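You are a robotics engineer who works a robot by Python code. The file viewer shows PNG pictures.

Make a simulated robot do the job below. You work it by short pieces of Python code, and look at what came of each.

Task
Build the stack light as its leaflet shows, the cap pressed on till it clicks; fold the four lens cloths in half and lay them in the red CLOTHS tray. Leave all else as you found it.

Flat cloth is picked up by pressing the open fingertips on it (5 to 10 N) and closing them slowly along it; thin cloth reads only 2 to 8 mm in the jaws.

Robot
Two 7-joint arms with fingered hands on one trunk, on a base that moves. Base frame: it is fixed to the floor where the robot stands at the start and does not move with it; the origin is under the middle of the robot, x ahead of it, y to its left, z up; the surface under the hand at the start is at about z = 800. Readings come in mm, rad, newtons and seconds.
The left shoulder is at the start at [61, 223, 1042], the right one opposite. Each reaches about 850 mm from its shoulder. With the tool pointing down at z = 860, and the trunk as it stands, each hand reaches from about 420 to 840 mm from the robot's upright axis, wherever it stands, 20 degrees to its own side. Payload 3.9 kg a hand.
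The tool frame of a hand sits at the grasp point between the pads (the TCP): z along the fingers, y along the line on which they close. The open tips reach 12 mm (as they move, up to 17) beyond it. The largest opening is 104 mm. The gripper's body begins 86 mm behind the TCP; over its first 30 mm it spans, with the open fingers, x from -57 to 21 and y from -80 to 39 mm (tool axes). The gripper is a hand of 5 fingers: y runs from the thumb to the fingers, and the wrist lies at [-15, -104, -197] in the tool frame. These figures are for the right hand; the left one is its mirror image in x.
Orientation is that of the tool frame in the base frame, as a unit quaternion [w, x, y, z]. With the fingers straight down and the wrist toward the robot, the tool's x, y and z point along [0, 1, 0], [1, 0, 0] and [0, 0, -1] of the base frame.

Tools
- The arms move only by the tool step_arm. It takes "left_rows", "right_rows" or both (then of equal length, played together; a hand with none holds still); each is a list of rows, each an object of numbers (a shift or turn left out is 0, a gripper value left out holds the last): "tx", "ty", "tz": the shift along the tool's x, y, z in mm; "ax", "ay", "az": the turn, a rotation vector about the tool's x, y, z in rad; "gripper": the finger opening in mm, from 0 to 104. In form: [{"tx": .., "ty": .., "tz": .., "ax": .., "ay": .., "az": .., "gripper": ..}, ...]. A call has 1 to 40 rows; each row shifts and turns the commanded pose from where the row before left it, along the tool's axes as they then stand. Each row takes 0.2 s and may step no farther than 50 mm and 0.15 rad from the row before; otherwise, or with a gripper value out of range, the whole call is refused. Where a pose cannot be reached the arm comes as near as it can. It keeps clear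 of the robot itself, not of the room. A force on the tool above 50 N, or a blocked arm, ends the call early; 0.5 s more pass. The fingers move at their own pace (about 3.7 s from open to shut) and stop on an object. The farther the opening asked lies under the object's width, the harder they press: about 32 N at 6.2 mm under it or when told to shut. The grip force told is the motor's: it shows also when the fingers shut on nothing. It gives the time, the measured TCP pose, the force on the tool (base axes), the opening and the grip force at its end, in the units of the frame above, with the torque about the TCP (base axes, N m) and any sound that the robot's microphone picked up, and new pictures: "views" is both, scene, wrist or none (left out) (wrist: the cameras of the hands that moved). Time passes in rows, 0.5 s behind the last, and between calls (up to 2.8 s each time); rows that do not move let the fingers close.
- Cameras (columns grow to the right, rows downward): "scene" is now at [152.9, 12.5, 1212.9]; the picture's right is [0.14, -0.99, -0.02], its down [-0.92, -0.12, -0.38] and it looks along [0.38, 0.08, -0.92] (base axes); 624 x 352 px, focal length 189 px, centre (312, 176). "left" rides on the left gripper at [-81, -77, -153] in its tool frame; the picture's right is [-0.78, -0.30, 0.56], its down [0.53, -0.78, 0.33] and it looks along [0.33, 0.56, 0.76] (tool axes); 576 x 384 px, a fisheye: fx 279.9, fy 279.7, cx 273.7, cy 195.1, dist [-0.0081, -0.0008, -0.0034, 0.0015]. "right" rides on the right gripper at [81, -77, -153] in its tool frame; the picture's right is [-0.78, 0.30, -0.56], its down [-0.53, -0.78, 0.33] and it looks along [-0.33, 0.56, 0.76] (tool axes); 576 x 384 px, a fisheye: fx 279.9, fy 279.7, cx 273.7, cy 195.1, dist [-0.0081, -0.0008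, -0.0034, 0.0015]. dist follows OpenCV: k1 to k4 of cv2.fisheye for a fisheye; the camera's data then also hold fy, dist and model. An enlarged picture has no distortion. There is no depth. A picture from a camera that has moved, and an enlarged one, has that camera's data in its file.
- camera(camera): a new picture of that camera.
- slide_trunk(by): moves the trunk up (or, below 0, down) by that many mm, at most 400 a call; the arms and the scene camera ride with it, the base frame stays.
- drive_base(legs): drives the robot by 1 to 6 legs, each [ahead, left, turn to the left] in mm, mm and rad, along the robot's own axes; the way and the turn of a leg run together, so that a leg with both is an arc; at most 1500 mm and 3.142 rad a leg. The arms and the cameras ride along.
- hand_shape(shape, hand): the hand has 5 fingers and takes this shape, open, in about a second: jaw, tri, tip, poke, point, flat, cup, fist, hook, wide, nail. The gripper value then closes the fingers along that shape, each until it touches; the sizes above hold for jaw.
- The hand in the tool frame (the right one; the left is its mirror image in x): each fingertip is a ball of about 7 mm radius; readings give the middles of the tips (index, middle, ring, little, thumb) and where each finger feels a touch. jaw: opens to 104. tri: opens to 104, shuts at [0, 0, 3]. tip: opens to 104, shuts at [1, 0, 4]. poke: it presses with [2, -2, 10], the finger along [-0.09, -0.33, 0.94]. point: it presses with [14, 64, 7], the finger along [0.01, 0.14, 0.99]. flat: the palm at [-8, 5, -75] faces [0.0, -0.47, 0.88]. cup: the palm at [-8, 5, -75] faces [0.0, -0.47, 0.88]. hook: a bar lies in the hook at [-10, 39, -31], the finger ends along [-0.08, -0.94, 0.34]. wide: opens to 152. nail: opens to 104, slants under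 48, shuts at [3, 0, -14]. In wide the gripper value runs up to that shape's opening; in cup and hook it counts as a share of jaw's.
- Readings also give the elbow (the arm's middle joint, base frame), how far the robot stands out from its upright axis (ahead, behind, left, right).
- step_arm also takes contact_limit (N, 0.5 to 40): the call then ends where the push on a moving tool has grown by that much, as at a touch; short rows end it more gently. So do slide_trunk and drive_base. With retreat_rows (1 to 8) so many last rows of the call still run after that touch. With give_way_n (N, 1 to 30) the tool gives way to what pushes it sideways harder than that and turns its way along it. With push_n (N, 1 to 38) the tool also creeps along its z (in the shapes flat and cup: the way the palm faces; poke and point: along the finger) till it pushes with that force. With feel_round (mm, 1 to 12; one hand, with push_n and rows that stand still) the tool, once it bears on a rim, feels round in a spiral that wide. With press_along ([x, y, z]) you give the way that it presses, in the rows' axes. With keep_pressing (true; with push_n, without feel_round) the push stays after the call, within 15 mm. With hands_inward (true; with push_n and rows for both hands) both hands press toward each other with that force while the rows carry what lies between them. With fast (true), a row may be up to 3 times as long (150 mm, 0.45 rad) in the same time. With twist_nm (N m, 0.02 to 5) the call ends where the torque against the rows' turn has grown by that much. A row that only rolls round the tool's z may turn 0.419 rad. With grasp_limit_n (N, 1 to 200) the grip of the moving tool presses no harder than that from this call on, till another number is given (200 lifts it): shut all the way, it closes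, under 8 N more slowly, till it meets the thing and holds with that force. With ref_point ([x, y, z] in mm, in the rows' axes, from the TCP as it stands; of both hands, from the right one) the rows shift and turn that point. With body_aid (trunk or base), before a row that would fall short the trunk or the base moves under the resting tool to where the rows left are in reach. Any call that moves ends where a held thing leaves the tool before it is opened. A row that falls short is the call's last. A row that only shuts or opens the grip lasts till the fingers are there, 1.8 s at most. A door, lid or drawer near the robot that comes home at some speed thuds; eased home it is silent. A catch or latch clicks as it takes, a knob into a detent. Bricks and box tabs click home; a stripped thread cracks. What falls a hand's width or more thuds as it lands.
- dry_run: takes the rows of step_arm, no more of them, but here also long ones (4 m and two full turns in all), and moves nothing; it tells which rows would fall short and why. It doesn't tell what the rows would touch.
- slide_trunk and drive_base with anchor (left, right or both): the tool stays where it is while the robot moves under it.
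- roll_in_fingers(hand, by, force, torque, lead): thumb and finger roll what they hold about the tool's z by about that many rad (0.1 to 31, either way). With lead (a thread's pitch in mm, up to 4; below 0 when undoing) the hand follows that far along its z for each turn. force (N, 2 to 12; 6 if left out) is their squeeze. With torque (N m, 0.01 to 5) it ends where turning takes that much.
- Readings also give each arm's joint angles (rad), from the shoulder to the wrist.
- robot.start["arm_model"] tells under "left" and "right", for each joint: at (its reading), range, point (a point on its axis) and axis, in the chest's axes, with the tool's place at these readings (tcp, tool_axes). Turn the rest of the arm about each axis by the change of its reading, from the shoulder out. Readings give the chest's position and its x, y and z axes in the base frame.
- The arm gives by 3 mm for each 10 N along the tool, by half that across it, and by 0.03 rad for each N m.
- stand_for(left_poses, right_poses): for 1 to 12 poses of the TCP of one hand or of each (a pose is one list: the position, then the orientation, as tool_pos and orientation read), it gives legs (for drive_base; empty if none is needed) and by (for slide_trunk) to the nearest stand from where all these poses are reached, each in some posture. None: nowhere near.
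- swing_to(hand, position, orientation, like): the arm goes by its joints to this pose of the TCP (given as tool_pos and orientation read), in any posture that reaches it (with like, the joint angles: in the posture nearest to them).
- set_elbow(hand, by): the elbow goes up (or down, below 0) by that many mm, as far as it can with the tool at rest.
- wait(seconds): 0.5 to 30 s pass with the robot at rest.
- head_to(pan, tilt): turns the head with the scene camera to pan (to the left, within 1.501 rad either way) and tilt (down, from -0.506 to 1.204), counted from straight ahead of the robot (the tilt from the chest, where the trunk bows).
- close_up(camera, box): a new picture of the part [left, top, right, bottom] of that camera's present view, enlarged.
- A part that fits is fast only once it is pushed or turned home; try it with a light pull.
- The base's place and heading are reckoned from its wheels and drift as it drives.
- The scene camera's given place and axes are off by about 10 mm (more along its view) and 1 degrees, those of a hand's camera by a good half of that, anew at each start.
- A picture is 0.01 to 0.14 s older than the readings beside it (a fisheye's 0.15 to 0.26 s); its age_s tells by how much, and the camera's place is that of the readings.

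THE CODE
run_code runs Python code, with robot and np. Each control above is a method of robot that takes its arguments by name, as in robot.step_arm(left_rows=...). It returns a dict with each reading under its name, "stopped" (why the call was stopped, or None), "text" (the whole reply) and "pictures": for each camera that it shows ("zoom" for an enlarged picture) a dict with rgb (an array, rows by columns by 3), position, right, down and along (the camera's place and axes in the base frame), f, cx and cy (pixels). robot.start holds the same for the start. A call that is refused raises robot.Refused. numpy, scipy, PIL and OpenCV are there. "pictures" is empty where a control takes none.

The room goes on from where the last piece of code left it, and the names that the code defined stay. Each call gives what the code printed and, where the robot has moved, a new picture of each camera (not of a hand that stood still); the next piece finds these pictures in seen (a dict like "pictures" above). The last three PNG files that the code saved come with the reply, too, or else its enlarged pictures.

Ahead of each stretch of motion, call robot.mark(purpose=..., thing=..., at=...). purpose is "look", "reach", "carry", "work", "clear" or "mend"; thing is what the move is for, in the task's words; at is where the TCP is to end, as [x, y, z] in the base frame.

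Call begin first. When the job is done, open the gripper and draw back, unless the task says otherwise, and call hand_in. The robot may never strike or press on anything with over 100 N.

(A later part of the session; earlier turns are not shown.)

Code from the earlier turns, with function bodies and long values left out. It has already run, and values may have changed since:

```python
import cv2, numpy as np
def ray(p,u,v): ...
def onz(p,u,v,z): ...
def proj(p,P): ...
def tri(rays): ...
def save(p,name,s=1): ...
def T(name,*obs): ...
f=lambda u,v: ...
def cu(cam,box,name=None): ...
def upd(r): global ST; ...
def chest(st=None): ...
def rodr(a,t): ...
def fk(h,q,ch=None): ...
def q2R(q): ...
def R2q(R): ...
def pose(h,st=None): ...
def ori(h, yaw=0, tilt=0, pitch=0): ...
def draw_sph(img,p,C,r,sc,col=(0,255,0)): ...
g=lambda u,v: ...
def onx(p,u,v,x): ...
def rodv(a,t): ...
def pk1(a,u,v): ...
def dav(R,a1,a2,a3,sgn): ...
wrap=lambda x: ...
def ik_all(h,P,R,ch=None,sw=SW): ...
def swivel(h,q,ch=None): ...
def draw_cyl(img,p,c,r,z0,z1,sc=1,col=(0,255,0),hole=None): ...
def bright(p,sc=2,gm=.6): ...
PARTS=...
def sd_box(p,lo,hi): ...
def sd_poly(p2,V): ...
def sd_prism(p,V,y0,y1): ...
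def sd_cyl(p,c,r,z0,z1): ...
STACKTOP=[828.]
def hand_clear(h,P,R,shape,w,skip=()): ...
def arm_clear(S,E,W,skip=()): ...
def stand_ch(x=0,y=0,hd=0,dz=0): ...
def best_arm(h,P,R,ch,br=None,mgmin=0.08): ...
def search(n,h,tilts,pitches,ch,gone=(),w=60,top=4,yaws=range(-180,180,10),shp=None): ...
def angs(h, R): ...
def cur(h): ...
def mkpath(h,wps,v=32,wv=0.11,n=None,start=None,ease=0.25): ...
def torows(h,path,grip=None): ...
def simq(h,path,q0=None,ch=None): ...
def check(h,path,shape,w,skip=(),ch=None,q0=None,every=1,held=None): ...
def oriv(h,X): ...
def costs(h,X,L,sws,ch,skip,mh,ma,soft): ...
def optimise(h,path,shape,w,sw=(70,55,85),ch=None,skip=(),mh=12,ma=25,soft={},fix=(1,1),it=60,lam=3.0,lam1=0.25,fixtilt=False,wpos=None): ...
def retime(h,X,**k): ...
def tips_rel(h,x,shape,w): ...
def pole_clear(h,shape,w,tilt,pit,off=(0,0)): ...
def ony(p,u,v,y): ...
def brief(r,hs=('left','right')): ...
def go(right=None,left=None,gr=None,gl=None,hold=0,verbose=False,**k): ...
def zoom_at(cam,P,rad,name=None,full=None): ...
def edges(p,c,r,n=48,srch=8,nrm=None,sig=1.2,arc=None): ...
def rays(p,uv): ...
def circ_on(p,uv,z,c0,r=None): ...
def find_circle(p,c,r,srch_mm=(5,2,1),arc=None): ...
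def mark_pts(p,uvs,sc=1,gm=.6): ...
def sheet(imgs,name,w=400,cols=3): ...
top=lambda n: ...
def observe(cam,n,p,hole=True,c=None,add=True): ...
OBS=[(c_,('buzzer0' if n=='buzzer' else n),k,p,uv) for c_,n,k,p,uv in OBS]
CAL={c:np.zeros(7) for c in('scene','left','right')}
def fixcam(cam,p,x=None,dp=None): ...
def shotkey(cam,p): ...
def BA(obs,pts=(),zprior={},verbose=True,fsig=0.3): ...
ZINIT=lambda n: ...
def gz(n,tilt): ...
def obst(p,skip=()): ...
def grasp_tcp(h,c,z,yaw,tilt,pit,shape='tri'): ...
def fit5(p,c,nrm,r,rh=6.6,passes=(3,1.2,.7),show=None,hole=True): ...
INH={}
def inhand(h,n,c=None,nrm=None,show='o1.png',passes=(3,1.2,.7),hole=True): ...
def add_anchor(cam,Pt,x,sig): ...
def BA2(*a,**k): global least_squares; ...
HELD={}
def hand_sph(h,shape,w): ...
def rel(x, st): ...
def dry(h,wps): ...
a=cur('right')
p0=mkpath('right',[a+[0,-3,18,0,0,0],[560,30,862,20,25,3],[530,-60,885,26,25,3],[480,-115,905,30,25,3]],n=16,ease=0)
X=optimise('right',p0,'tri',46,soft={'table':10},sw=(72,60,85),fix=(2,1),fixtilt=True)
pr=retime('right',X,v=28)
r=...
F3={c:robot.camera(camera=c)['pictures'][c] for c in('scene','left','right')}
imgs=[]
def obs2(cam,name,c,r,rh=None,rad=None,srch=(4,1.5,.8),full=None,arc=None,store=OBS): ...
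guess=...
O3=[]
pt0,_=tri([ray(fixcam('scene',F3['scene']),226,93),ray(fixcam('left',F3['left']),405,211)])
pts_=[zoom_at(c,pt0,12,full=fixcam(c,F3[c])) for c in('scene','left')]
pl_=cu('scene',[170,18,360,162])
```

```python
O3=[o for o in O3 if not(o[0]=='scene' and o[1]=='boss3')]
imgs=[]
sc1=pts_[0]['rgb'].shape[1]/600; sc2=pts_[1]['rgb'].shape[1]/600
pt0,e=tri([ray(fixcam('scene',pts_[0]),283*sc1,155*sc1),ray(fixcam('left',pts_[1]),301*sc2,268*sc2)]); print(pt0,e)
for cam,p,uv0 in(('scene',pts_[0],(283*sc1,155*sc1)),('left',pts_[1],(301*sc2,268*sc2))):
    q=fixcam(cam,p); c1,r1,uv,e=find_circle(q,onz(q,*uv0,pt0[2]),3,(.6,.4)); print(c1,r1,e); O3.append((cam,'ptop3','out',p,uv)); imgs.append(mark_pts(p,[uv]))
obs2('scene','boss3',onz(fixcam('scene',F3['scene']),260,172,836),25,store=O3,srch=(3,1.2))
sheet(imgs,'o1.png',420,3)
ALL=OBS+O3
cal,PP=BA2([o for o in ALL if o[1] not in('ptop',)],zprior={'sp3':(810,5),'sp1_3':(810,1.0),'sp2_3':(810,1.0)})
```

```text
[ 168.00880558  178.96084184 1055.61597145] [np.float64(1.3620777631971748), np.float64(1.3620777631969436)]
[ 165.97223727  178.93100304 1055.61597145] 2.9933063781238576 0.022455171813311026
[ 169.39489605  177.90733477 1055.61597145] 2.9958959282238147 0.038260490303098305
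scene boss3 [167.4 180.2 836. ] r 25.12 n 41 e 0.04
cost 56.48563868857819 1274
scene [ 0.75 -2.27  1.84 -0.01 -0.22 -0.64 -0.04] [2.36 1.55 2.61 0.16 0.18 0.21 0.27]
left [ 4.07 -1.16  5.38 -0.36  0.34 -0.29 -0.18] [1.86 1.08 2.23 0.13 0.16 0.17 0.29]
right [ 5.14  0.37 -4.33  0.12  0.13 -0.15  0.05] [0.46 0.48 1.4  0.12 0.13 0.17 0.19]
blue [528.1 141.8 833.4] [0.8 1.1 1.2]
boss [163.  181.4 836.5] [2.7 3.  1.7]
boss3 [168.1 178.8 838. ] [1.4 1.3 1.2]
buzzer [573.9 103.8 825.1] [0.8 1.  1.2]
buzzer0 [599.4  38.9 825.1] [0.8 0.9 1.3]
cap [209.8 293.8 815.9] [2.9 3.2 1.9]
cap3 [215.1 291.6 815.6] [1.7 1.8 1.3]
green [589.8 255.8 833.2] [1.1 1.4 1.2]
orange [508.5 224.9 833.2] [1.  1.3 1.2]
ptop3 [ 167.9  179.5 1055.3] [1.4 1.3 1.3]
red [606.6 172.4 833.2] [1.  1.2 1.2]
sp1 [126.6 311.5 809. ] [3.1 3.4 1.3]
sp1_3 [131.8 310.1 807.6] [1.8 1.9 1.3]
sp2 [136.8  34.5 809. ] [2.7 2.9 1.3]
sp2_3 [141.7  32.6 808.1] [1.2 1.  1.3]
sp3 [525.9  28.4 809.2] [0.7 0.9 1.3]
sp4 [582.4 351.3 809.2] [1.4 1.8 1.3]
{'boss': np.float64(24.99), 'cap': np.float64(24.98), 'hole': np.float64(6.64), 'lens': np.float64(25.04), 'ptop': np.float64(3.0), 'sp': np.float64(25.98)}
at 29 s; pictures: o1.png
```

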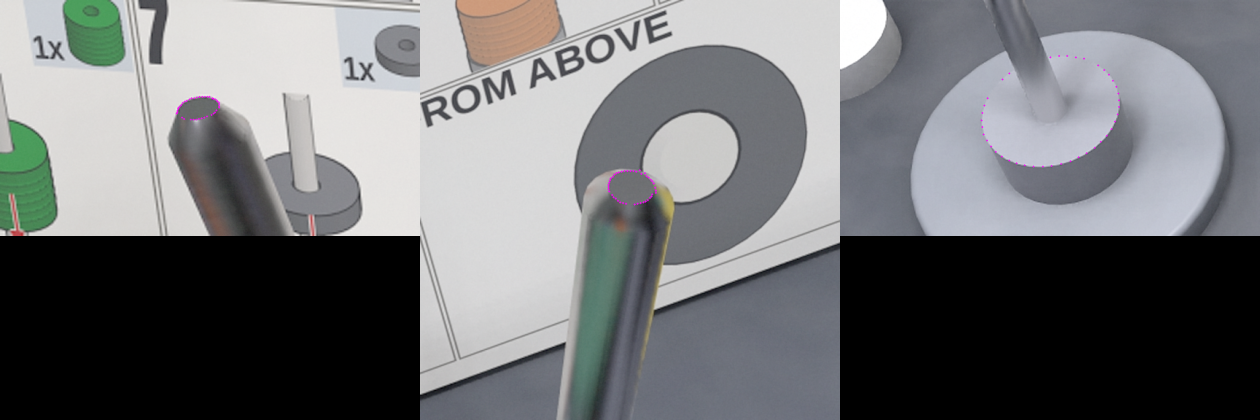

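```python
CAL.update(cal); ZT=799.5
for n in('blue','green','orange','red','sp3','sp4'): PARTS[n][:2]=PP[n][:2]
PARTS['sp1'][:2]=PP['sp1_3'][:2];PARTS['sp2'][:2]=PP['sp2_3'][:2];PARTS['cap'][:2]=PP['cap3'][:2]
POLE=np.array([168.0,179.2,1055.3]); STACKTOP[0]=838.
c,nr=inhand('right','buzzer',show=None)
def part_pose(h,topc,yaw):
    "tool pose that puts the held part upright with its top centre at topc"
    c,nr=INH[h]; sg=1 if h=='right' else -1
    # vertical in tool frame = (sg*sin t cos p, sin p, -cos t cos p)
    pit=np.degrees(np.arcsin(nr[1])); tilt=np.degrees(np.arctan2(sg*nr[0],-nr[2])); R=ori(h,yaw,tilt,pit)
    assert (R@nr)[2]>.99999,(R@nr)
    return np.array([*(np.array(topc)-R@c),yaw,tilt,pit])
tg=part_pose('right',[POLE[0],POLE[1],POLE[2]+26+10],38); print(tg)
a=cur('right')
pr=mkpath('right',[[195,-30,1020,33,tg[4],tg[5]],[tg[0]+3,tg[1]-55,tg[2]+18,37,tg[4],tg[5]],tg],v=36)
check('right',pr,'tri',46,every=2)
print(robot.dry_run(right_rows=torows('right',pr))['text'].split('\n')[0])
low=tg.copy(); low[2]-=POLE[2]+10-838
check('right',mkpath('right',[low],start=tg,n=4,ease=0),'tri',46,q0=simq('right',pr)[-1],skip=('pole','base'));
```

```text
right buzzer top centre [ 208.84 -113.25  911.91] axis lean deg [ 0.95 -0.26] inl 0.97 e 0.023 | tool [ 4.38 -0.42 -5.75] [ 0.4189  0.0637 -0.9058]
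[ 169.64198199  178.50531123 1084.2872003    38.           24.81847292
    3.65130337]
0 [210, -114, 905, 30, 26, 3] leaf:79 table:86 | sw 73 arm table:53 table:146 shelf:166 | j4 0.51
2 [207, -101, 930, 30, 25, 3] leaf:82 table:111 | sw 72 arm table:55 table:150 shelf:153 | j4 0.51
4 [201, -66, 982, 32, 25, 4] leaf:93 shelf:129 | sw 70 arm table:78 shelf:137 shelf:137 | j4 0.53
6 [194, -22, 1027, 33, 25, 4] shelf:115 leaf:117 | sw 69 arm table:111 shelf:135 shelf:135 | j4 0.59
8 [184, 34, 1069, 35, 25, 4] shelf:115 pole:116 | sw 71 arm shelf:140 shelf:140 shelf:140 | j4 0.69
10 [175, 95, 1098, 36, 25, 4] pole:61 shelf:141 | sw 74 arm shelf:149 shelf:150 shelf:150 | j6 0.68
12 [171, 152, 1096, 38, 25, 4] pole:22 shelf:164 | sw 77 arm shelf:154 shelf:155 shelf:163 | j2 0.57
14 [170, 179, 1084, 38, 25, 4] pole:17 leaf:164 | sw 78 arm shelf:159 shelf:157 shelf:166 | j2 0.50
every row is in reach
0 [170, 179, 1084, 38, 25, 4] leaf:164 shelf:177 | sw 78 arm shelf:159 shelf:157 shelf:166 | j2 0.50
1 [170, 179, 1028, 38, 25, 4] leaf:132 gus:162 | sw 78 arm table:148 shelf:159 pole:161 | j2 0.54
2 [170, 179, 971, 38, 25, 4] leaf:100 gus:134 | sw 78 arm table:110 pole:127 pole:127 | j2 0.57
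3 [170, 179, 914, 38, 25, 4] leaf:68 table:95 | sw 78 arm table:73 pole:108 pole:108 | j2 0.59
4 [170, 179, 857, 38, 25, 4] leaf:37 table:39 | sw 78 arm table:41 pole:106 pole:106 | j2 0.60
at 29 s; pictures: scene, 086_zoom.png
```

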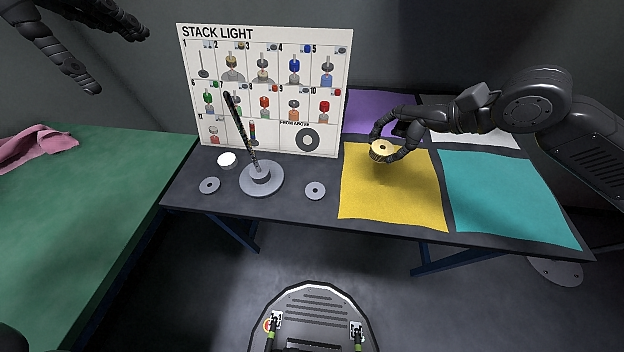

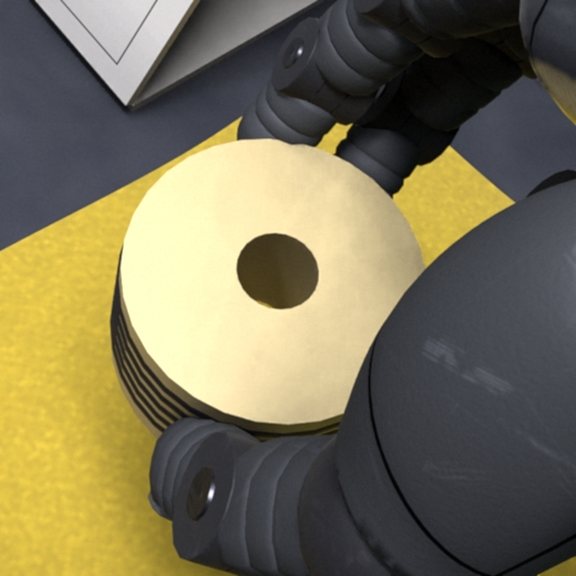

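```python
robot.mark(purpose='carry',thing='buzzer (beige ring of the stack light)',at=[170,179,857])
r=go(right=pr,views='both'); 
F={c:robot.camera(camera=c)['pictures'][c] for c in('scene','left','right')}
c,nr=inhand('right','buzzer',show=None)
def overlay(h,hh,cams=('scene','left'),rad=45,name='o1.png',r=25):
    P,R=pose(h); c=P+R@INH[h][0]; nr=R@INH[h][1]; out=[]
    for cam in cams:
        p=zoom_at(cam,(c+POLE)/2,rad,full=fixcam(cam,robot.camera(camera=cam)['pictures'][cam])); q=fixcam(cam,p); img=bright(p,2,.7)
        t=np.linspace(0,6.2832,60); u=np.cross([0,1,0],nr);u/=np.linalg.norm(u);v=np.cross(nr,u)
        for cc,rr,col in((c,r,(0,255,0)),(c-hh*nr,r,(0,255,0)),(c,6.6,(0,255,0)),(c-hh*nr,6.6,(0,255,255)),(POLE,3,(255,0,0)),(POLE-[0,0,5],6,(255,0,0)),(POLE-[0,0,30],6,(255,0,0))):
            uv=(proj(q,cc+rr*(np.outer(np.cos(t),u)+np.outer(np.sin(t),v)))+.5)*2-.5; cv2.polylines(img,[(uv*16).astype(np.int32)],True,col,1,cv2.LINE_AA,4)
        out.append(img)
    sheet(out,name,800,2)
overlay('right',26)
```

```text
t 31.9 stopped: None | base [-271.3, 4.0, -0.003] chest [-246.0, 5.4, 1049.2] [0.9839, -0.0048, -0.1787]
   right_touch [[7.2, 20.9, 3.2], [-9.0, 21.8, 4.5], None, None, [0.3, -25.9, 3.5]]
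   right [168.7, 178.6, 1084.3, 37.8, 24.7, 3.5] F [0.1, 0.0, 0.0] T [-0.03, 0.0, 0.03] w 41.6 ff 7.7 sw 78 E [109.9, -239.0, 1115.0] q [1.943, 0.11, -1.126, 1.573, 1.475, -1.271, 1.0]
   > right joints allow a turn about the tool's z of: [1.571, -1.92]
right buzzer top centre [ 167.05  178.71 1091.3 ] axis lean deg [-0.03 -0.73] inl 0.96 e 0.023 | tool [ 4.07 -0.87 -5.96] [ 0.4077  0.0542 -0.9115]
at 32 s; pictures: scene, right, o1.png
```

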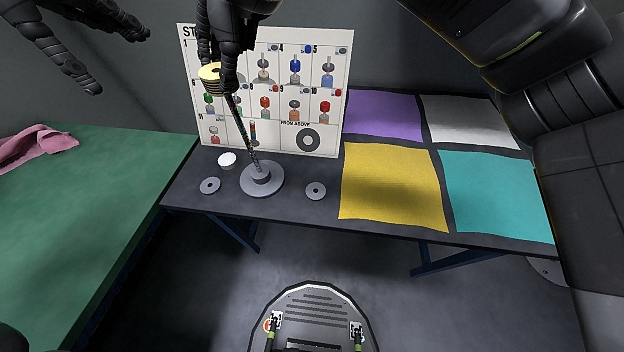

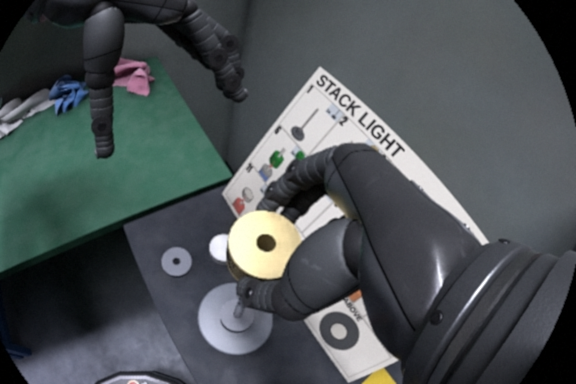

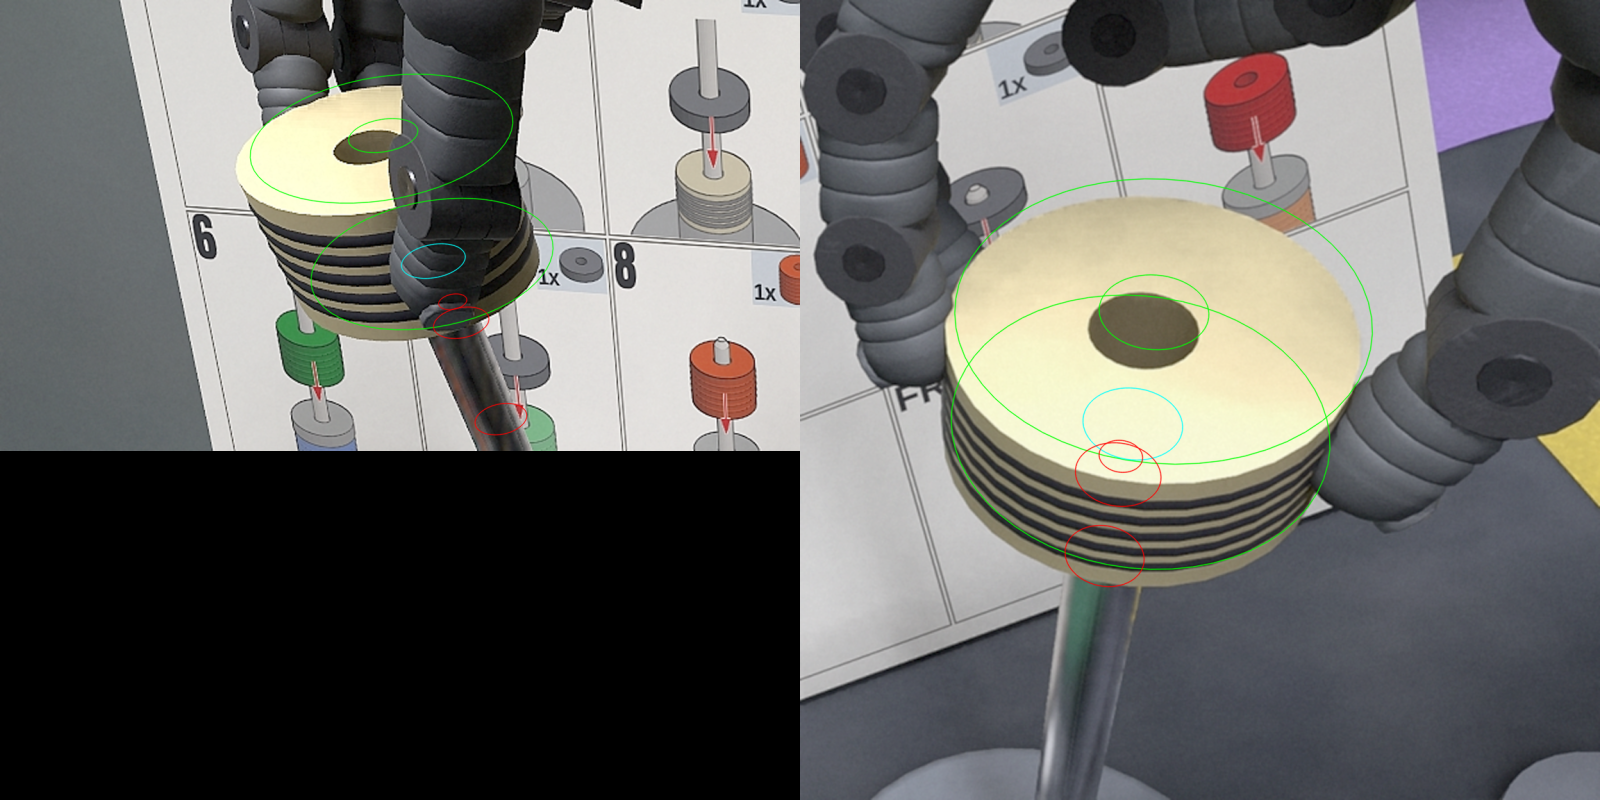

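```python
O4=[];imgs=[]
c0=c+[0,1.5,-2.5]
for cam in('left','scene'):
    p=zoom_at(cam,c0,40,full=fixcam(cam,F[cam])); q=fixcam(cam,p)
    c1,n1,fr,e=fit5(q,c0,[0,0,1.],25,passes=(3,1.2,.7)); print(cam,c1.round(2),np.degrees(n1[:2]).round(2),fr,e)
    uv=edges(q,c1,25,nrm=n1,srch=3); x,ok,_=circ_on(q,uv,c1[2],c1); O4.append((cam,'buzzer4','out',p,uv[ok])); uv2=edges(q,c1,6.6,nrm=n1,srch=3);x,ok2,_=circ_on(q,uv2,c1[2],c1); O4.append((cam,'buzzer4','hole',p,uv2[ok2])); imgs.append(mark_pts(p,[uv[ok],uv2[ok2]]))
obs2('right','buzzer4',c,25,6.6,full=F,store=O4,srch=(2,1))
obs2('right','sp1_3',top('sp1')*[1,1,0]+[0,0,808.5],26,6.6,full=F,store=O4)
obs2('scene','sp1_3',top('sp1')*[1,1,0]+[0,0,808.5],26,6.6,full=F,store=O4)
obs2('scene','sp2_3',top('sp2')*[1,1,0]+[0,0,808.5],26,6.6,full=F,store=O4)
obs2('right','boss3',[168,179,838],25,full=F,store=O4,srch=(3,1.2))
sheet(imgs,'o1.png',400,4)
_Z=ZINIT; ZINIT=lambda n:1089 if n=='buzzer4' else _Z(n)
ALL=OBS+O3+O4
cal,PP=BA2([o for o in ALL if o[1] not in('ptop',)],zprior={'sp3':(810,5),'sp1_3':(809.5,1.0),'sp2_3':(809.5,1.0)})
```

```text
left [ 165.94  180.67 1089.56] [-0.06 -0.6 ] 0.9758064516129032 0.028628638326887668
scene [ 165.16  181.66 1089.82] [ 0.05 -0.58] 0.8804347826086957 0.028475515660886033
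right buzzer4 [ 167.1  178.7 1091.3] r 25.08 n 37 e 0.05 hole [167.1 178.7] 6.70 e 0.02
right sp1_3 [132.9 309.5 808.5] r 26.07 n 48 e 0.04 hole [132.9 309.5] 6.69 e 0.01
scene sp1_3 [130.  311.1 808.5] r 25.93 n 48 e 0.03 hole [130.  311.1] 6.69 e 0.01
scene sp2_3 [139.8  34.  808.5] r 25.99 n 48 e 0.03 hole [139.8  34. ] 6.71 e 0.02
right boss3 [169.3 177.7 838. ] r 25.08 n 39 e 0.03
cost 1069.6406287250622 1527
scene [ 0.34 -2.08  1.76 -0.24 -0.13 -0.28  0.19] [1.7  1.25 1.91 0.15 0.21 0.26 0.3 ]
left [ 3.05 -1.15  5.57 -0.85  0.65 -0.72  0.47] [1.49 1.41 1.98 0.19 0.24 0.25 0.39]
right [ 3.07  0.52 -3.83  0.13 -0.2  -0.22  0.84] [1.15 0.53 1.28 0.13 0.17 0.2  0.25]
blue [527.6 143.6 832.4] [1.  1.2 1.1]
boss [162.5 183.8 832.1] [2.7 2.2 2.1]
boss3 [166.7 180.6 835.2] [1.4 1.2 1. ]
buzzer [573.2 105.7 824.6] [0.9 1.3 1.1]
buzzer0 [601.1  40.1 823.5] [1.1 1.4 1.2]
buzzer4 [ 164.9  181.2 1088.6] [1.2 1.  1.1]
cap [210.5 293.9 815.9] [3.4 2.3 2.1]
cap3 [212.1 290.7 815.6] [1.8 1.3 0.9]
green [588.4 257.1 832.8] [1.4 1.4 1.1]
orange [507.7 226.7 832.3] [1.2 1.3 1.1]
ptop3 [ 169.2  181.6 1052.2] [1.3 1.  1.1]
red [605.5 174.1 832.7] [1.1 1.3 1.1]
sp1 [127.5 312.  810.1] [3.6 2.5 1.2]
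sp1_3 [129.1 309.8 808.7] [1.8 1.3 0.9]
sp2 [134.8  35.4 810.1] [2.4 2.1 1.1]
sp2_3 [137.6  33.8 808.9] [1.3 1.1 0.9]
sp3 [525.5  31.  810.1] [0.8 1.3 1.1]
sp4 [580.2 351.4 810.3] [1.7 1.5 1.1]
{'boss': np.float64(25.17), 'cap': np.float64(24.91), 'hole': np.float64(6.62), 'lens': np.float64(24.94), 'ptop': np.float64(3.11), 'sp': np.float64(25.79)}
at 32 s; pictures: o1.png
```

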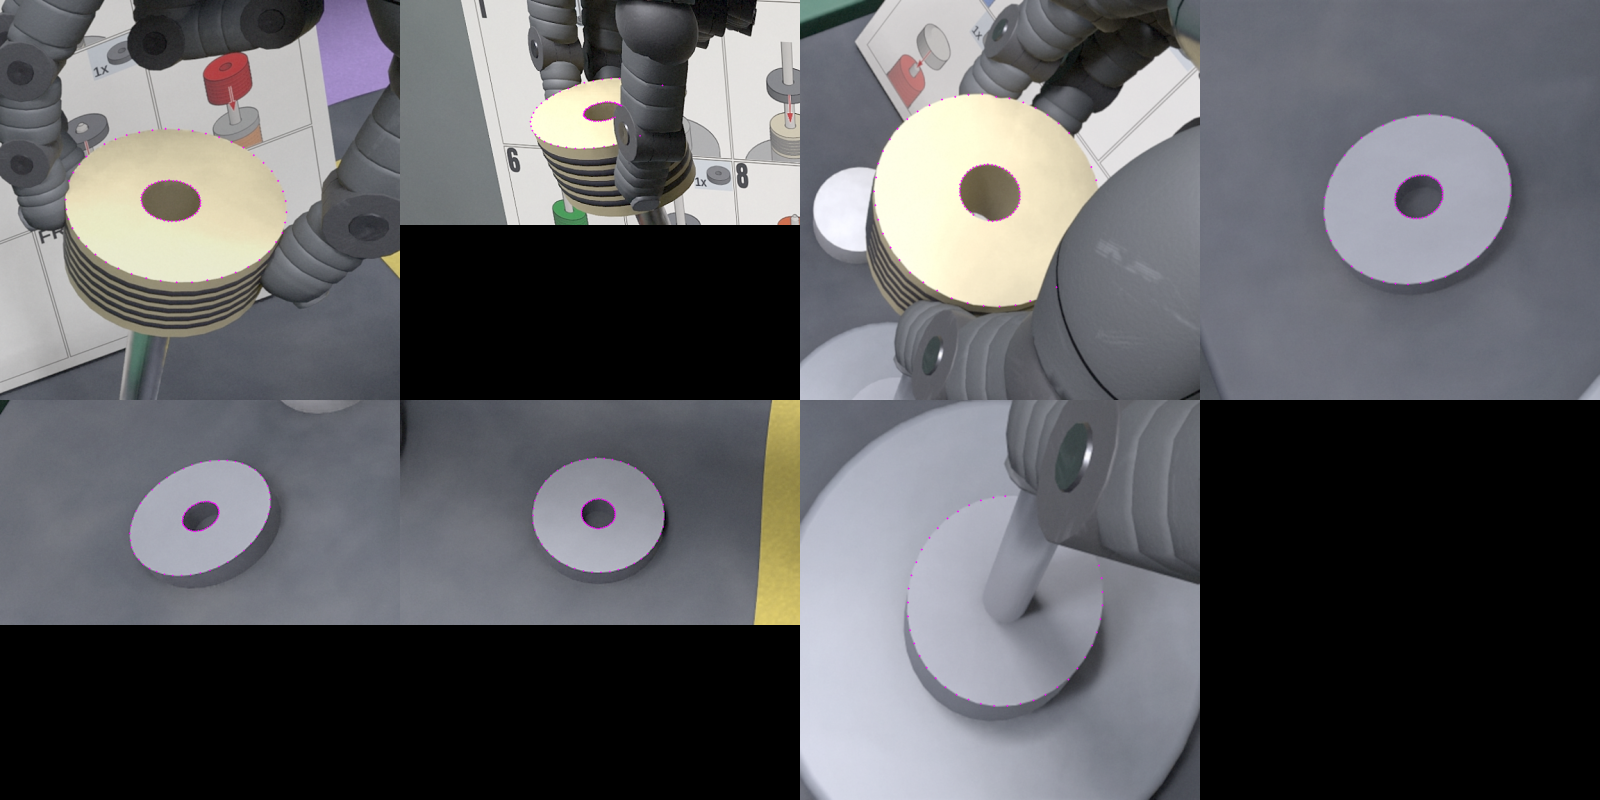

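```python
import scipy.optimize as _so
def _ls(fn,x0,**kk):
    if len(x0)>25:
        x0=_so.least_squares(fn,x0,max_nfev=12).x; kk['max_nfev']=30
    return _so.least_squares(fn,x0,**kk)
cal,PP=BA2([o for o in ALL if o[1] not in('ptop',)],zprior={'sp3':(810,5),'sp1_3':(809.5,1.0),'sp2_3':(809.5,1.0)})
```

```text
cost 61.01997391549983 1527
scene [ 3.75 -5.44  3.33 -0.07 -0.25 -0.69 -0.14] [1.26 0.88 1.58 0.13 0.15 0.17 0.25]
left [ 5.23 -3.8   4.73 -0.47  0.34 -0.3   0.09] [1.08 0.8  1.43 0.12 0.12 0.14 0.23]
right [ 5.55  0.16 -4.43  0.09  0.03 -0.15  0.18] [0.38 0.37 0.94 0.09 0.1  0.13 0.18]
blue [528.8 139.9 834.5] [0.6 0.5 0.8]
boss [166.3 176.3 839.8] [1.8 1.6 1.4]
boss3 [169.  177.4 839.5] [0.8 0.7 0.6]
buzzer [574.4 102.  826.4] [0.6 0.5 0.8]
buzzer0 [599.7  37.4 826.3] [0.6 0.5 0.9]
buzzer4 [ 167.2  178.7 1090.8] [0.7 0.6 0.8]
cap [212.8 289.3 817.3] [2.  1.8 1.6]
cap3 [215.8 290.  817.2] [1.  0.9 0.7]
green [590.3 253.5 834.3] [0.8 0.7 0.8]
orange [509.3 222.8 834.4] [0.8 0.7 0.8]
ptop3 [ 169.1  177.7 1056.1] [0.7 0.6 0.8]
red [607.  170.4 834.4] [0.7 0.6 0.8]
sp1 [129.8 306.9 810.3] [2.1 1.9 0.9]
sp1_3 [132.7 308.5 809.2] [1.1 1.  0.7]
sp2 [140.2  30.3 810.3] [1.7 1.6 0.9]
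sp2_3 [142.6  31.6 809.8] [0.7 0.7 0.7]
sp3 [526.5  26.9 810.3] [0.6 0.5 0.8]
sp4 [583.  348.8 810.3] [1.  0.9 0.9]
{'boss': np.float64(24.9), 'cap': np.float64(24.91), 'hole': np.float64(6.63), 'lens': np.float64(24.94), 'ptop': np.float64(2.99), 'sp': np.float64(25.91)}
at 32 s; pictures: none, as the robot has not moved
```

```python
CAL.update(cal); ZT=800.
for n in('blue','green','orange','red','sp3','sp4'): PARTS[n][:2]=PP[n][:2]
PARTS['sp1'][:2]=PP['sp1_3'][:2];PARTS['sp2'][:2]=PP['sp2_3'][:2];PARTS['cap'][:2]=PP['cap3'][:2]; PARTS['cap'][3]=18
POLE=np.array([169.1,177.6,1056.1]); STACKTOP[0]=839.7
c,nr=inhand('right','buzzer',show=None)
t1=part_pose('right',[POLE[0],POLE[1],POLE[2]+26+4],38); t2=t1-[0,0,36,0,0,0]; print(cur('right').round(2),t1.round(2))
path=np.vstack([mkpath('right',[t1],n=2,ease=0),mkpath('right',[t2],start=t1,n=8,ease=0)[1:]])
r=go(right=path,contact_limit=4,views='both')
c,nr=inhand('right','buzzer',show=None)
overlay('right',26)
```

```text
right buzzer top centre [ 167.21  178.75 1091.34] axis lean deg [ 0.05 -0.73] inl 0.95 e 0.024 | tool [ 4.02 -0.71 -6.02] [ 0.4069  0.0554 -0.9118]
[ 168.7   178.6  1084.3    37.78   24.71    3.5 ] [ 170.71  177.32 1079.01   38.     24.05    3.17]
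t 34.5 stopped: None | base [-271.3, 4.0, -0.003] chest [-246.2, 5.4, 1049.2] [0.9839, -0.0048, -0.1785]
   right_touch [[7.3, 21.2, 3.0], [-8.0, 20.7, 3.5], None, None, [-0.2, -26.1, 3.0]]
   right [171.1, 178.1, 1043.1, 38.3, 24.2, 3.2] F [-0.6, -0.2, 0.4] T [-0.01, 0.05, 0.04] w 42.1 ff 8.0 sw 77 E [115.0, -246.0, 1089.0] q [1.868, 0.131, -1.168, 1.634, 1.414, -1.229, 1.007]
   > right joints allow a turn about the tool's z of: [1.571, -2.094]
right buzzer top centre [ 169.48  178.   1050.22] axis lean deg [-0.31 -0.84] inl 0.90 e 0.044 | tool [ 3.96 -1.07 -6.07] [ 0.4029  0.0435 -0.9142]
at 34 s; pictures: scene, right, o1.png
```

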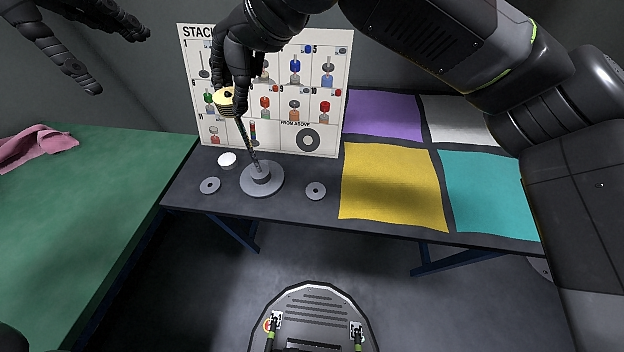

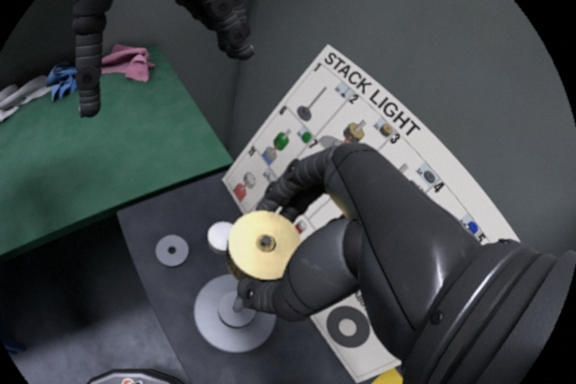

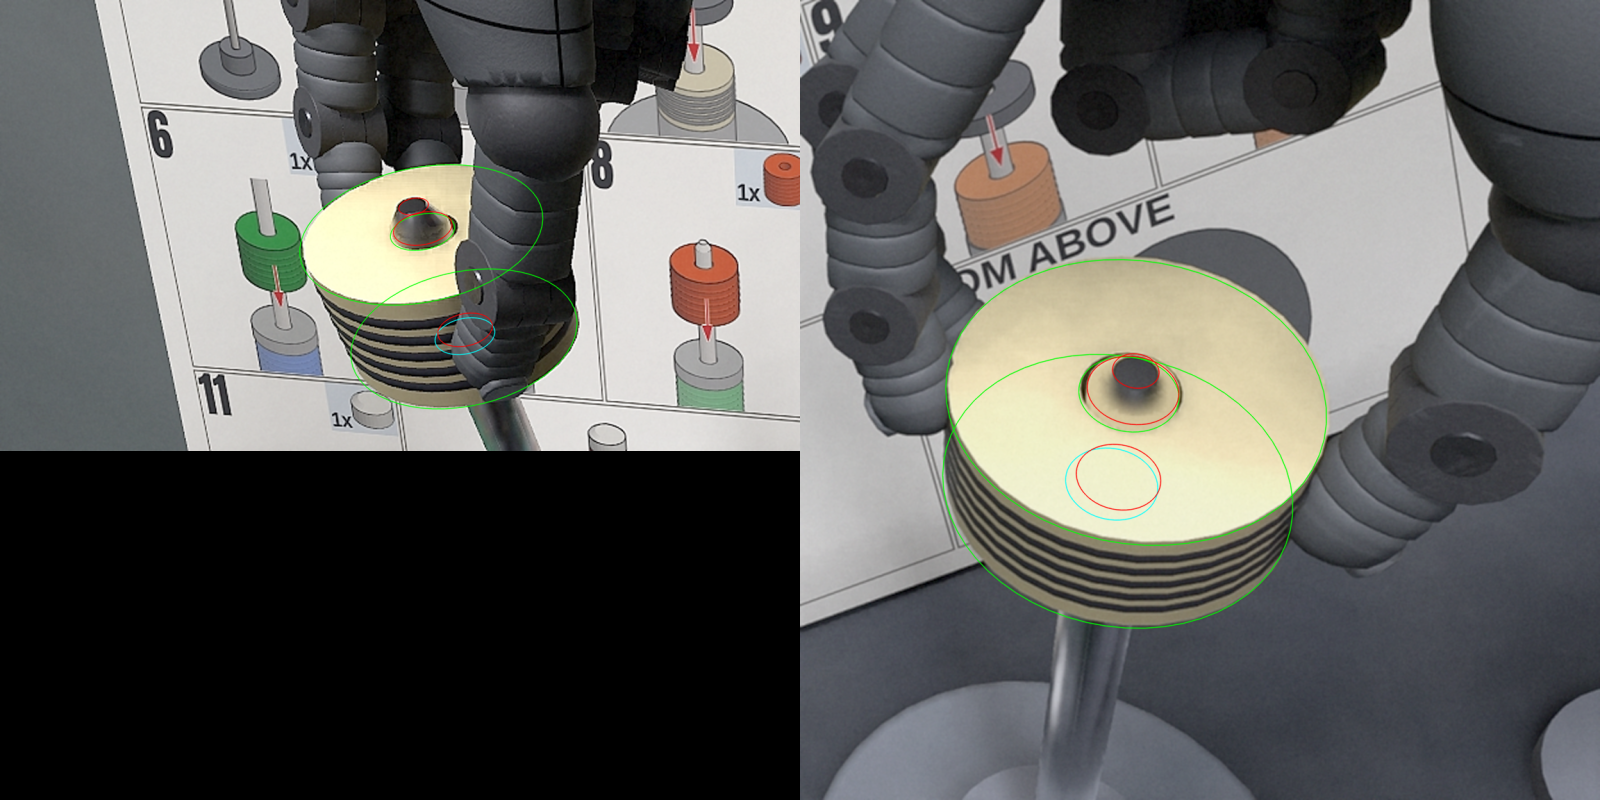

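```python
a=cur('right'); t3=a.copy(); t3[:2]=t1[:2]; t3[2]-=1050.2-(839.7+26+7)
r=go(right=mkpath('right',[t3],v=16,ease=.15))
if not r['stopped']:
    a=cur('right'); t4=a-[0,0,7.5,0,0,0]
    r=go(right=mkpath('right',[t4],n=3,ease=0),contact_limit=2.5,views='both')
c,nr=inhand('right','buzzer',show=None)
p=zoom_at('left',[169,178,950],150,full=fixcam('left',robot.camera(camera='left')['pictures']['left']))
p=zoom_at('scene',[169,178,880],90,full=fixcam('scene',robot.camera(camera='scene')['pictures']['scene']))
```

```text
t 37.8 stopped: None | base [-271.3, 3.9, -0.003] chest [-245.5, 5.4, 1048.2] [0.9836, -0.0048, -0.1802]
   right_touch [[6.6, 22.7, 3.3], [-8.3, 20.9, 3.9], None, None, [0.1, -26.1, 2.7]]
   right [171.0, 177.5, 865.9, 38.3, 24.2, 3.2] F [-0.3, -0.3, -0.2] T [0.04, -0.01, 0.01] w 42.1 ff 7.8 sw 78 E [111.0, -268.0, 988.0] q [1.573, 0.202, -1.4, 1.778, 1.082, -0.998, 1.084]
   > right joints allow a turn about the tool's z of: [2.269, -2.443]
t 38.8 stopped: None | base [-271.3, 4.0, -0.003] chest [-245.5, 5.4, 1048.1] [0.9836, -0.0048, -0.1803]
   right_touch [[7.1, 22.2, 3.1], [-7.6, 22.0, 3.5], None, None, [-0.1, -26.0, 3.3]]
   right [170.9, 177.4, 858.5, 38.3, 24.2, 3.2] F [-0.2, 0.0, 0.0] T [0.02, 0.01, 0.03] w 42.1 ff 8.4 sw 77 E [110.0, -268.0, 983.0] q [1.559, 0.204, -1.408, 1.778, 1.066, -0.99, 1.084]
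   > right joints allow a turn about the tool's z of: [2.269, -2.443]
right buzzer top centre [168.92 177.66 865.57] axis lean deg [-0.91 -0.47] inl 0.92 e 0.036 | tool [ 4.41 -1.09 -5.84] [ 0.4134  0.0389 -0.9097]
at 39 s; pictures: scene, right, 120_zoom.png, 122_zoom.png, 124_zoom.png
```

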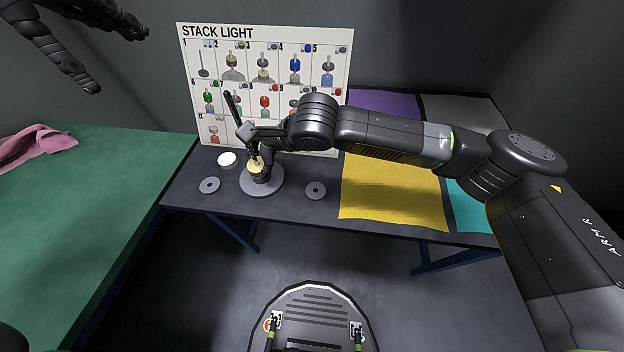

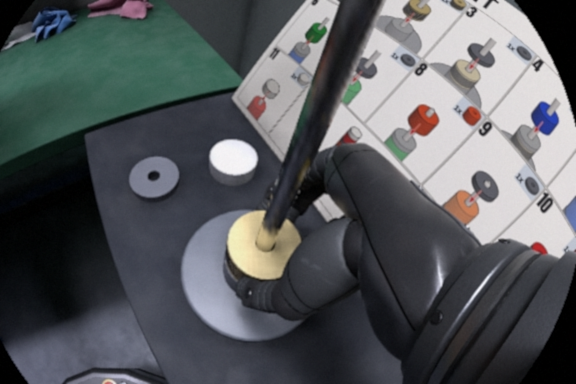

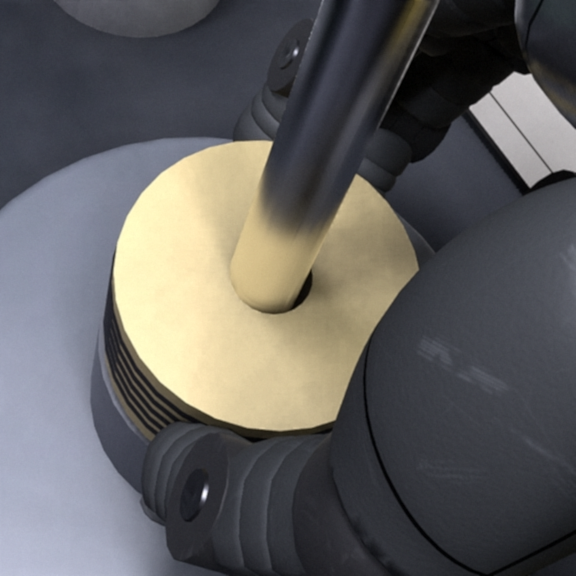

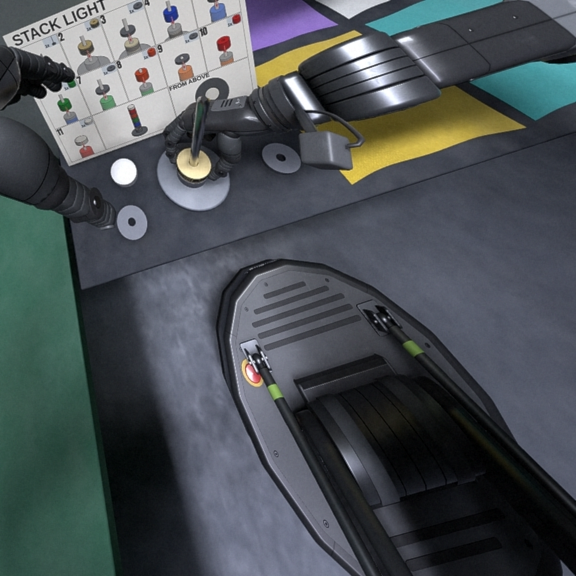

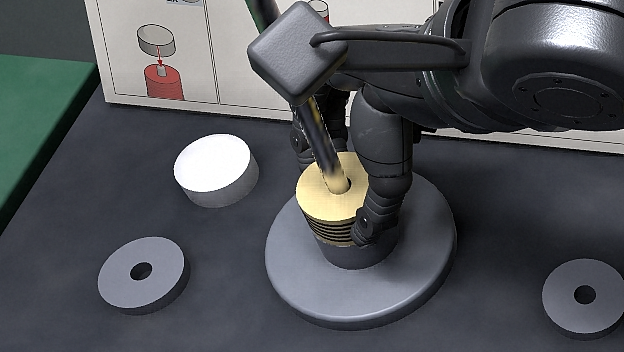

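```python
pl_=fixcam('left',robot.close_up(camera='left',box=[300,250,576,384])['pictures']['zoom'])
FS=fixcam('scene',robot.camera(camera='scene')['pictures']['scene']); FL=fixcam('left',robot.camera(camera='left')['pictures']['left'])
pz=fixcam('left',zoom_at('left',[169,178,950],150,full=FL))
T('estop',(FS,(267,326)),(pz,(252,373)))
for z in(150,250,300):
    print(z,[onz(FS,*uv,z).round()[:2].tolist() for uv in((312,281),(248,350),(378,350),(262,312),(362,312))],[onz(pz,*uv,z).round()[:2].tolist() for uv in((262,262),(218,330),(240,430),(300,520),(355,572),(440,345),(500,410))])
for n,uv in(('left foot far',(258,252)),('right foot far',(411,276)),('plate',(555,272))): print(n,onz(FS,*uv,0).round())
for n,uv in(('table NL',(159,204)),('table NR',(596,260)),('green corner',(199,134)),('green edge',(55,350))): print(n,onz(fixcam('scene',F3['scene']),*uv,800).round())
ps=cu('scene',[90,170,300,340]); save(bright(ps,2,.45),'o1.png')
ps=cu('scene',[380,210,620,340]); save(bright(ps,2,.45),'o2.png')
save(bright(F3['scene'],2,.5),'o3.png')
```

```text
estop [-189.  194.  262.] [3.2 3.2]
150 [[-5.0, 34.0], [-290.0, 278.0], [-231.0, -271.0], [-155.0, 252.0], [-107.0, -209.0]] [[-6.0, -12.0], [-116.0, 221.0], [-292.0, 278.0], [-421.0, 230.0], [-485.0, 170.0], [-264.0, -290.0], [-369.0, -294.0]]
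250 [[-14.0, 32.0], [-272.0, 254.0], [-219.0, -245.0], [-149.0, 230.0], [-105.0, -189.0]] [[-0.0, 14.0], [-101.0, 226.0], [-261.0, 277.0], [-378.0, 234.0], [-437.0, 179.0], [-236.0, -240.0], [-331.0, -244.0]]
300 [[-18.0, 31.0], [-263.0, 241.0], [-212.0, -232.0], [-147.0, 218.0], [-105.0, -179.0]] [[3.0, 26.0], [-93.0, 228.0], [-245.0, 277.0], [-357.0, 236.0], [-412.0, 184.0], [-221.0, -215.0], [-312.0, -219.0]]
left foot far [129. 386.   0.]
right foot far [  91. -527.    0.]
plate [  197. -1351.     0.]
table NL [ 71. 420. 800.]
table NR [  40. -561.  800.]
green corner [321. 429. 800.]
green edge [-207.  446.  800.]
at 39 s; pictures: o1.png, o2.png, o3.png
```

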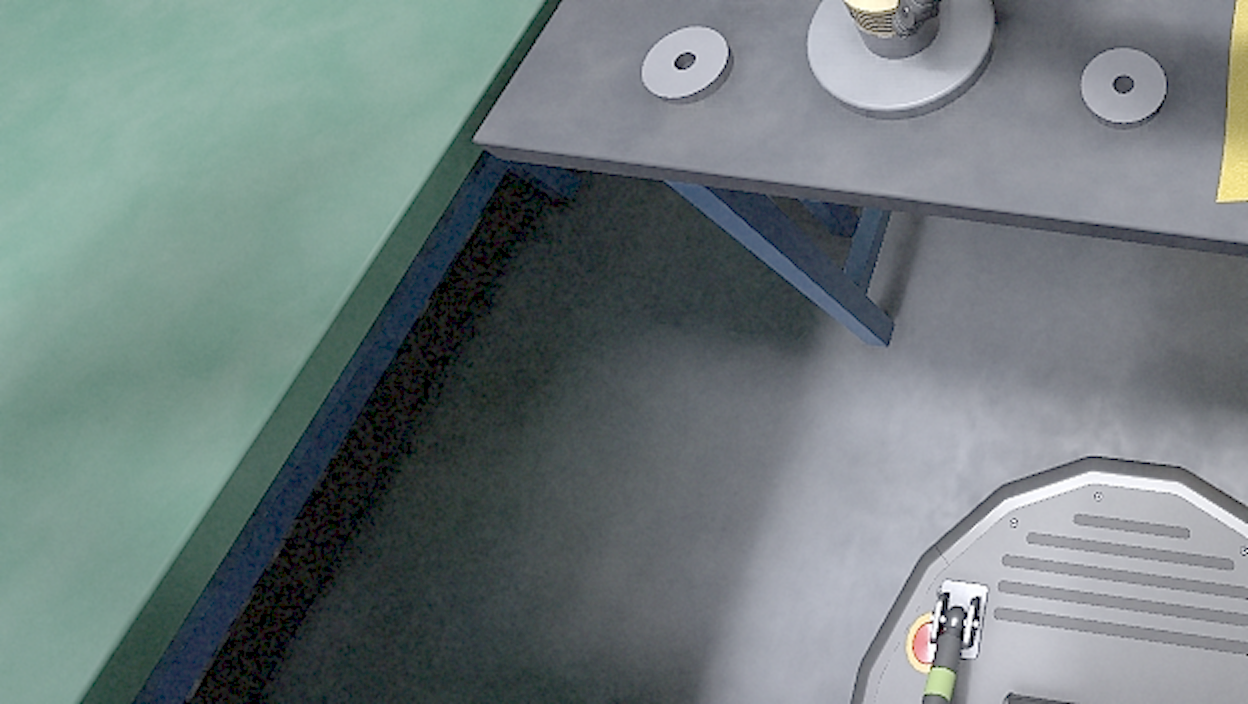

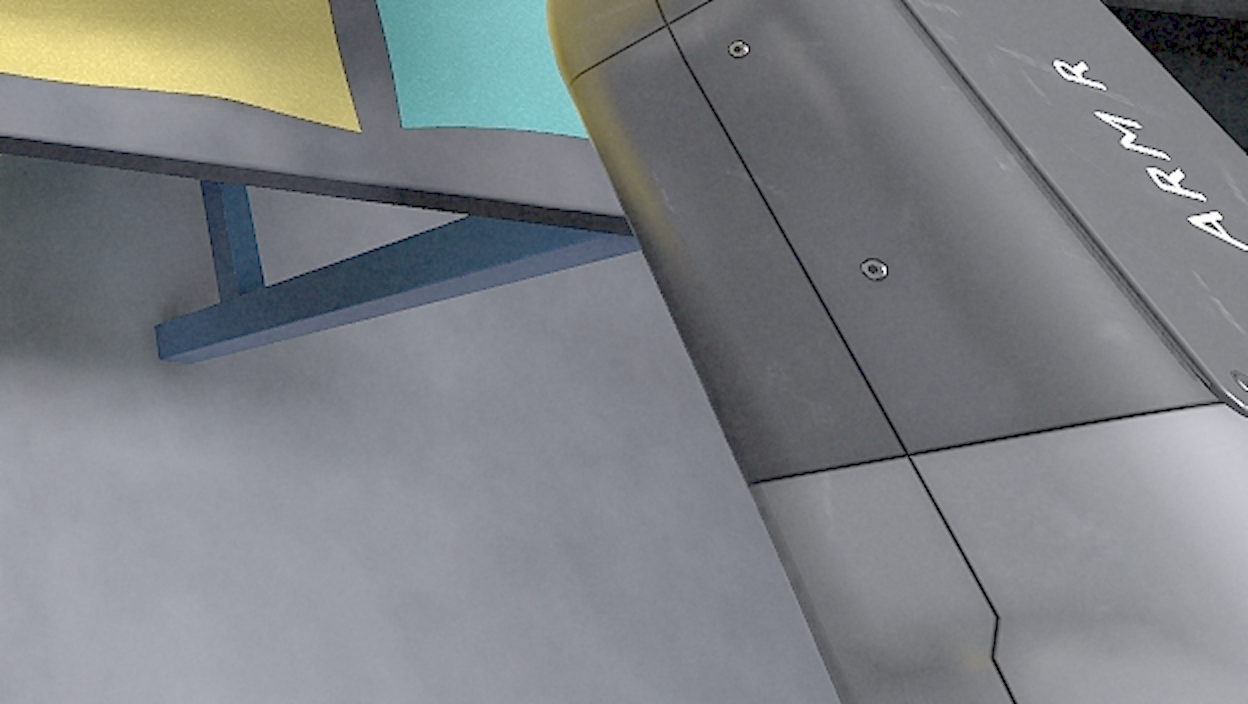

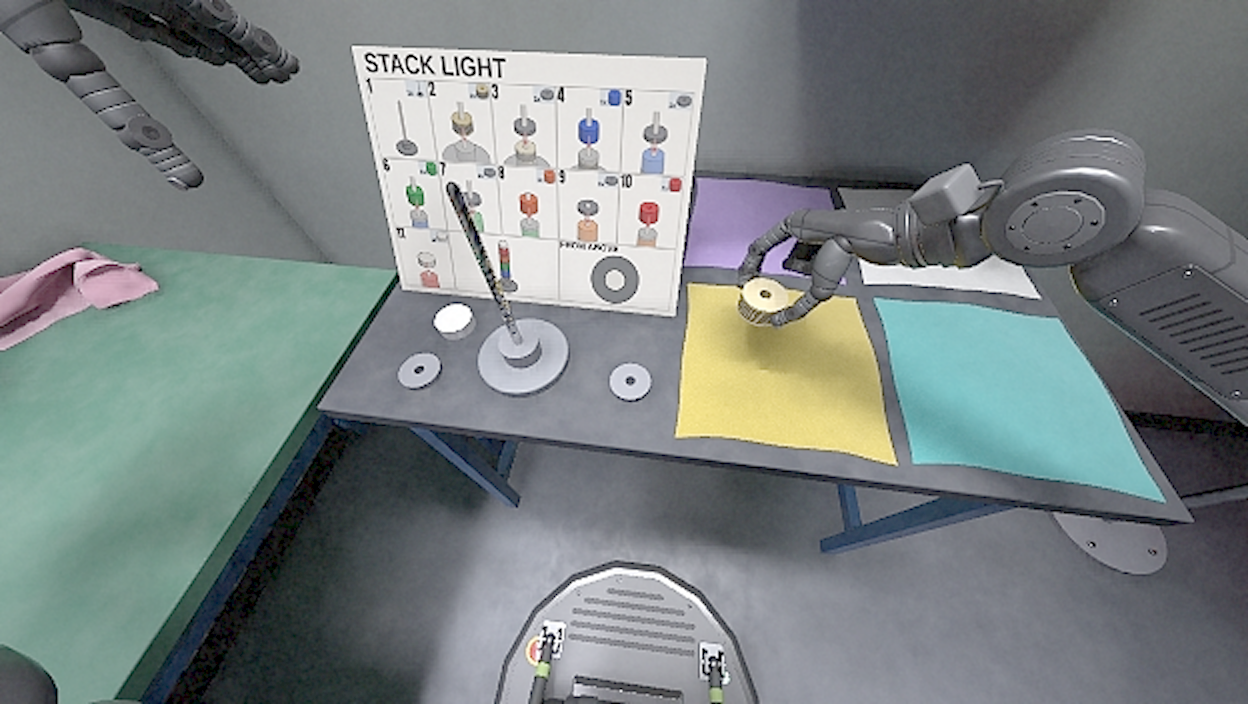

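```python
HELD.pop('right',None); STACKTOP[0]=866.
a=cur('right'); xh=np.array([np.sin(np.radians(a[3])),-np.cos(np.radians(a[3])),0])
PARK_R=np.array([200,-215,915,28,25,3.])
p0=mkpath('right',[a+np.r_[xh*22+[0,0,8],0,0,0],a+np.r_[xh*50+[-12,-10,25],0,0,0],[170,0,905,33,25,3],PARK_R],n=18,ease=0)
X=optimise('right',p0,'tri',74,sw=(75,60,88),fix=(2,1),mh=14,fixtilt=True,soft={'base':5,'pole':8})
pr=retime('right',X,v=34)
check('right',pr,'tri',74)
```

```text
0 [171, 177, 858, 38, 24, 3] base:4 pole:10 | sw 77 arm table:41 pole:103 pole:103 | j2 0.60
1 [175, 172, 861, 38, 24, 3] base:11 pole:16 | sw 77 arm table:42 pole:108 pole:108 | j2 0.61
2 [184, 162, 866, 38, 24, 3] base:15 pole:27 | sw 78 arm table:45 pole:117 pole:117 | j2 0.64
3 [194, 145, 873, 38, 24, 3] base:23 leaf:25 | sw 78 arm table:49 pole:133 pole:133 | j2 0.69
4 [205, 120, 881, 38, 24, 3] leaf:21 gus:37 | sw 78 arm table:53 table:144 leaf:145 | j4 0.74
5 [212, 92, 889, 37, 24, 3] leaf:19 gus:26 | sw 78 arm table:56 leaf:145 leaf:145 | j4 0.71
6 [217, 63, 896, 37, 25, 3] leaf:19 gus:31 | sw 77 arm table:57 table:150 leaf:152 | j4 0.68
7 [220, 34, 901, 36, 25, 3] leaf:20 gus:26 | sw 77 arm table:58 shelf:150 shelf:150 | j4 0.65
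8 [220, 4, 905, 35, 25, 3] leaf:22 gus:38 | sw 77 arm table:58 shelf:148 shelf:148 | j4 0.62
9 [220, -26, 908, 34, 25, 3] leaf:23 gus:60 | sw 77 arm table:58 shelf:148 shelf:148 | j4 0.59
10 [218, -55, 910, 33, 25, 3] leaf:27 gus:84 | sw 77 arm table:59 shelf:150 shelf:150 | j4 0.56
11 [216, -85, 912, 32, 25, 3] leaf:47 table:99 | sw 78 arm table:64 shelf:153 shelf:153 | j4 0.54
12 [213, -115, 913, 31, 25, 3] leaf:69 table:101 | sw 78 arm table:71 shelf:156 shelf:156 | j4 0.53
13 [209, -145, 914, 30, 25, 3] leaf:96 table:102 | sw 78 arm table:81 shelf:161 shelf:161 | j4 0.52
14 [206, -173, 914, 29, 25, 3] table:102 leaf:122 | sw 79 arm table:93 shelf:165 shelf:165 | j4 0.52
15 [203, -194, 915, 29, 25, 3] table:103 leaf:143 | sw 79 arm table:104 shelf:169 shelf:169 | j4 0.53
16 [201, -208, 915, 28, 25, 3] table:103 leaf:156 | sw 80 arm table:112 shelf:171 shelf:171 | j4 0.54
17 [200, -215, 915, 28, 25, 3] table:103 leaf:163 | sw 80 arm table:116 shelf:172 shelf:172 | j4 0.54
at 39 s; pictures: none, as the robot has not moved
```

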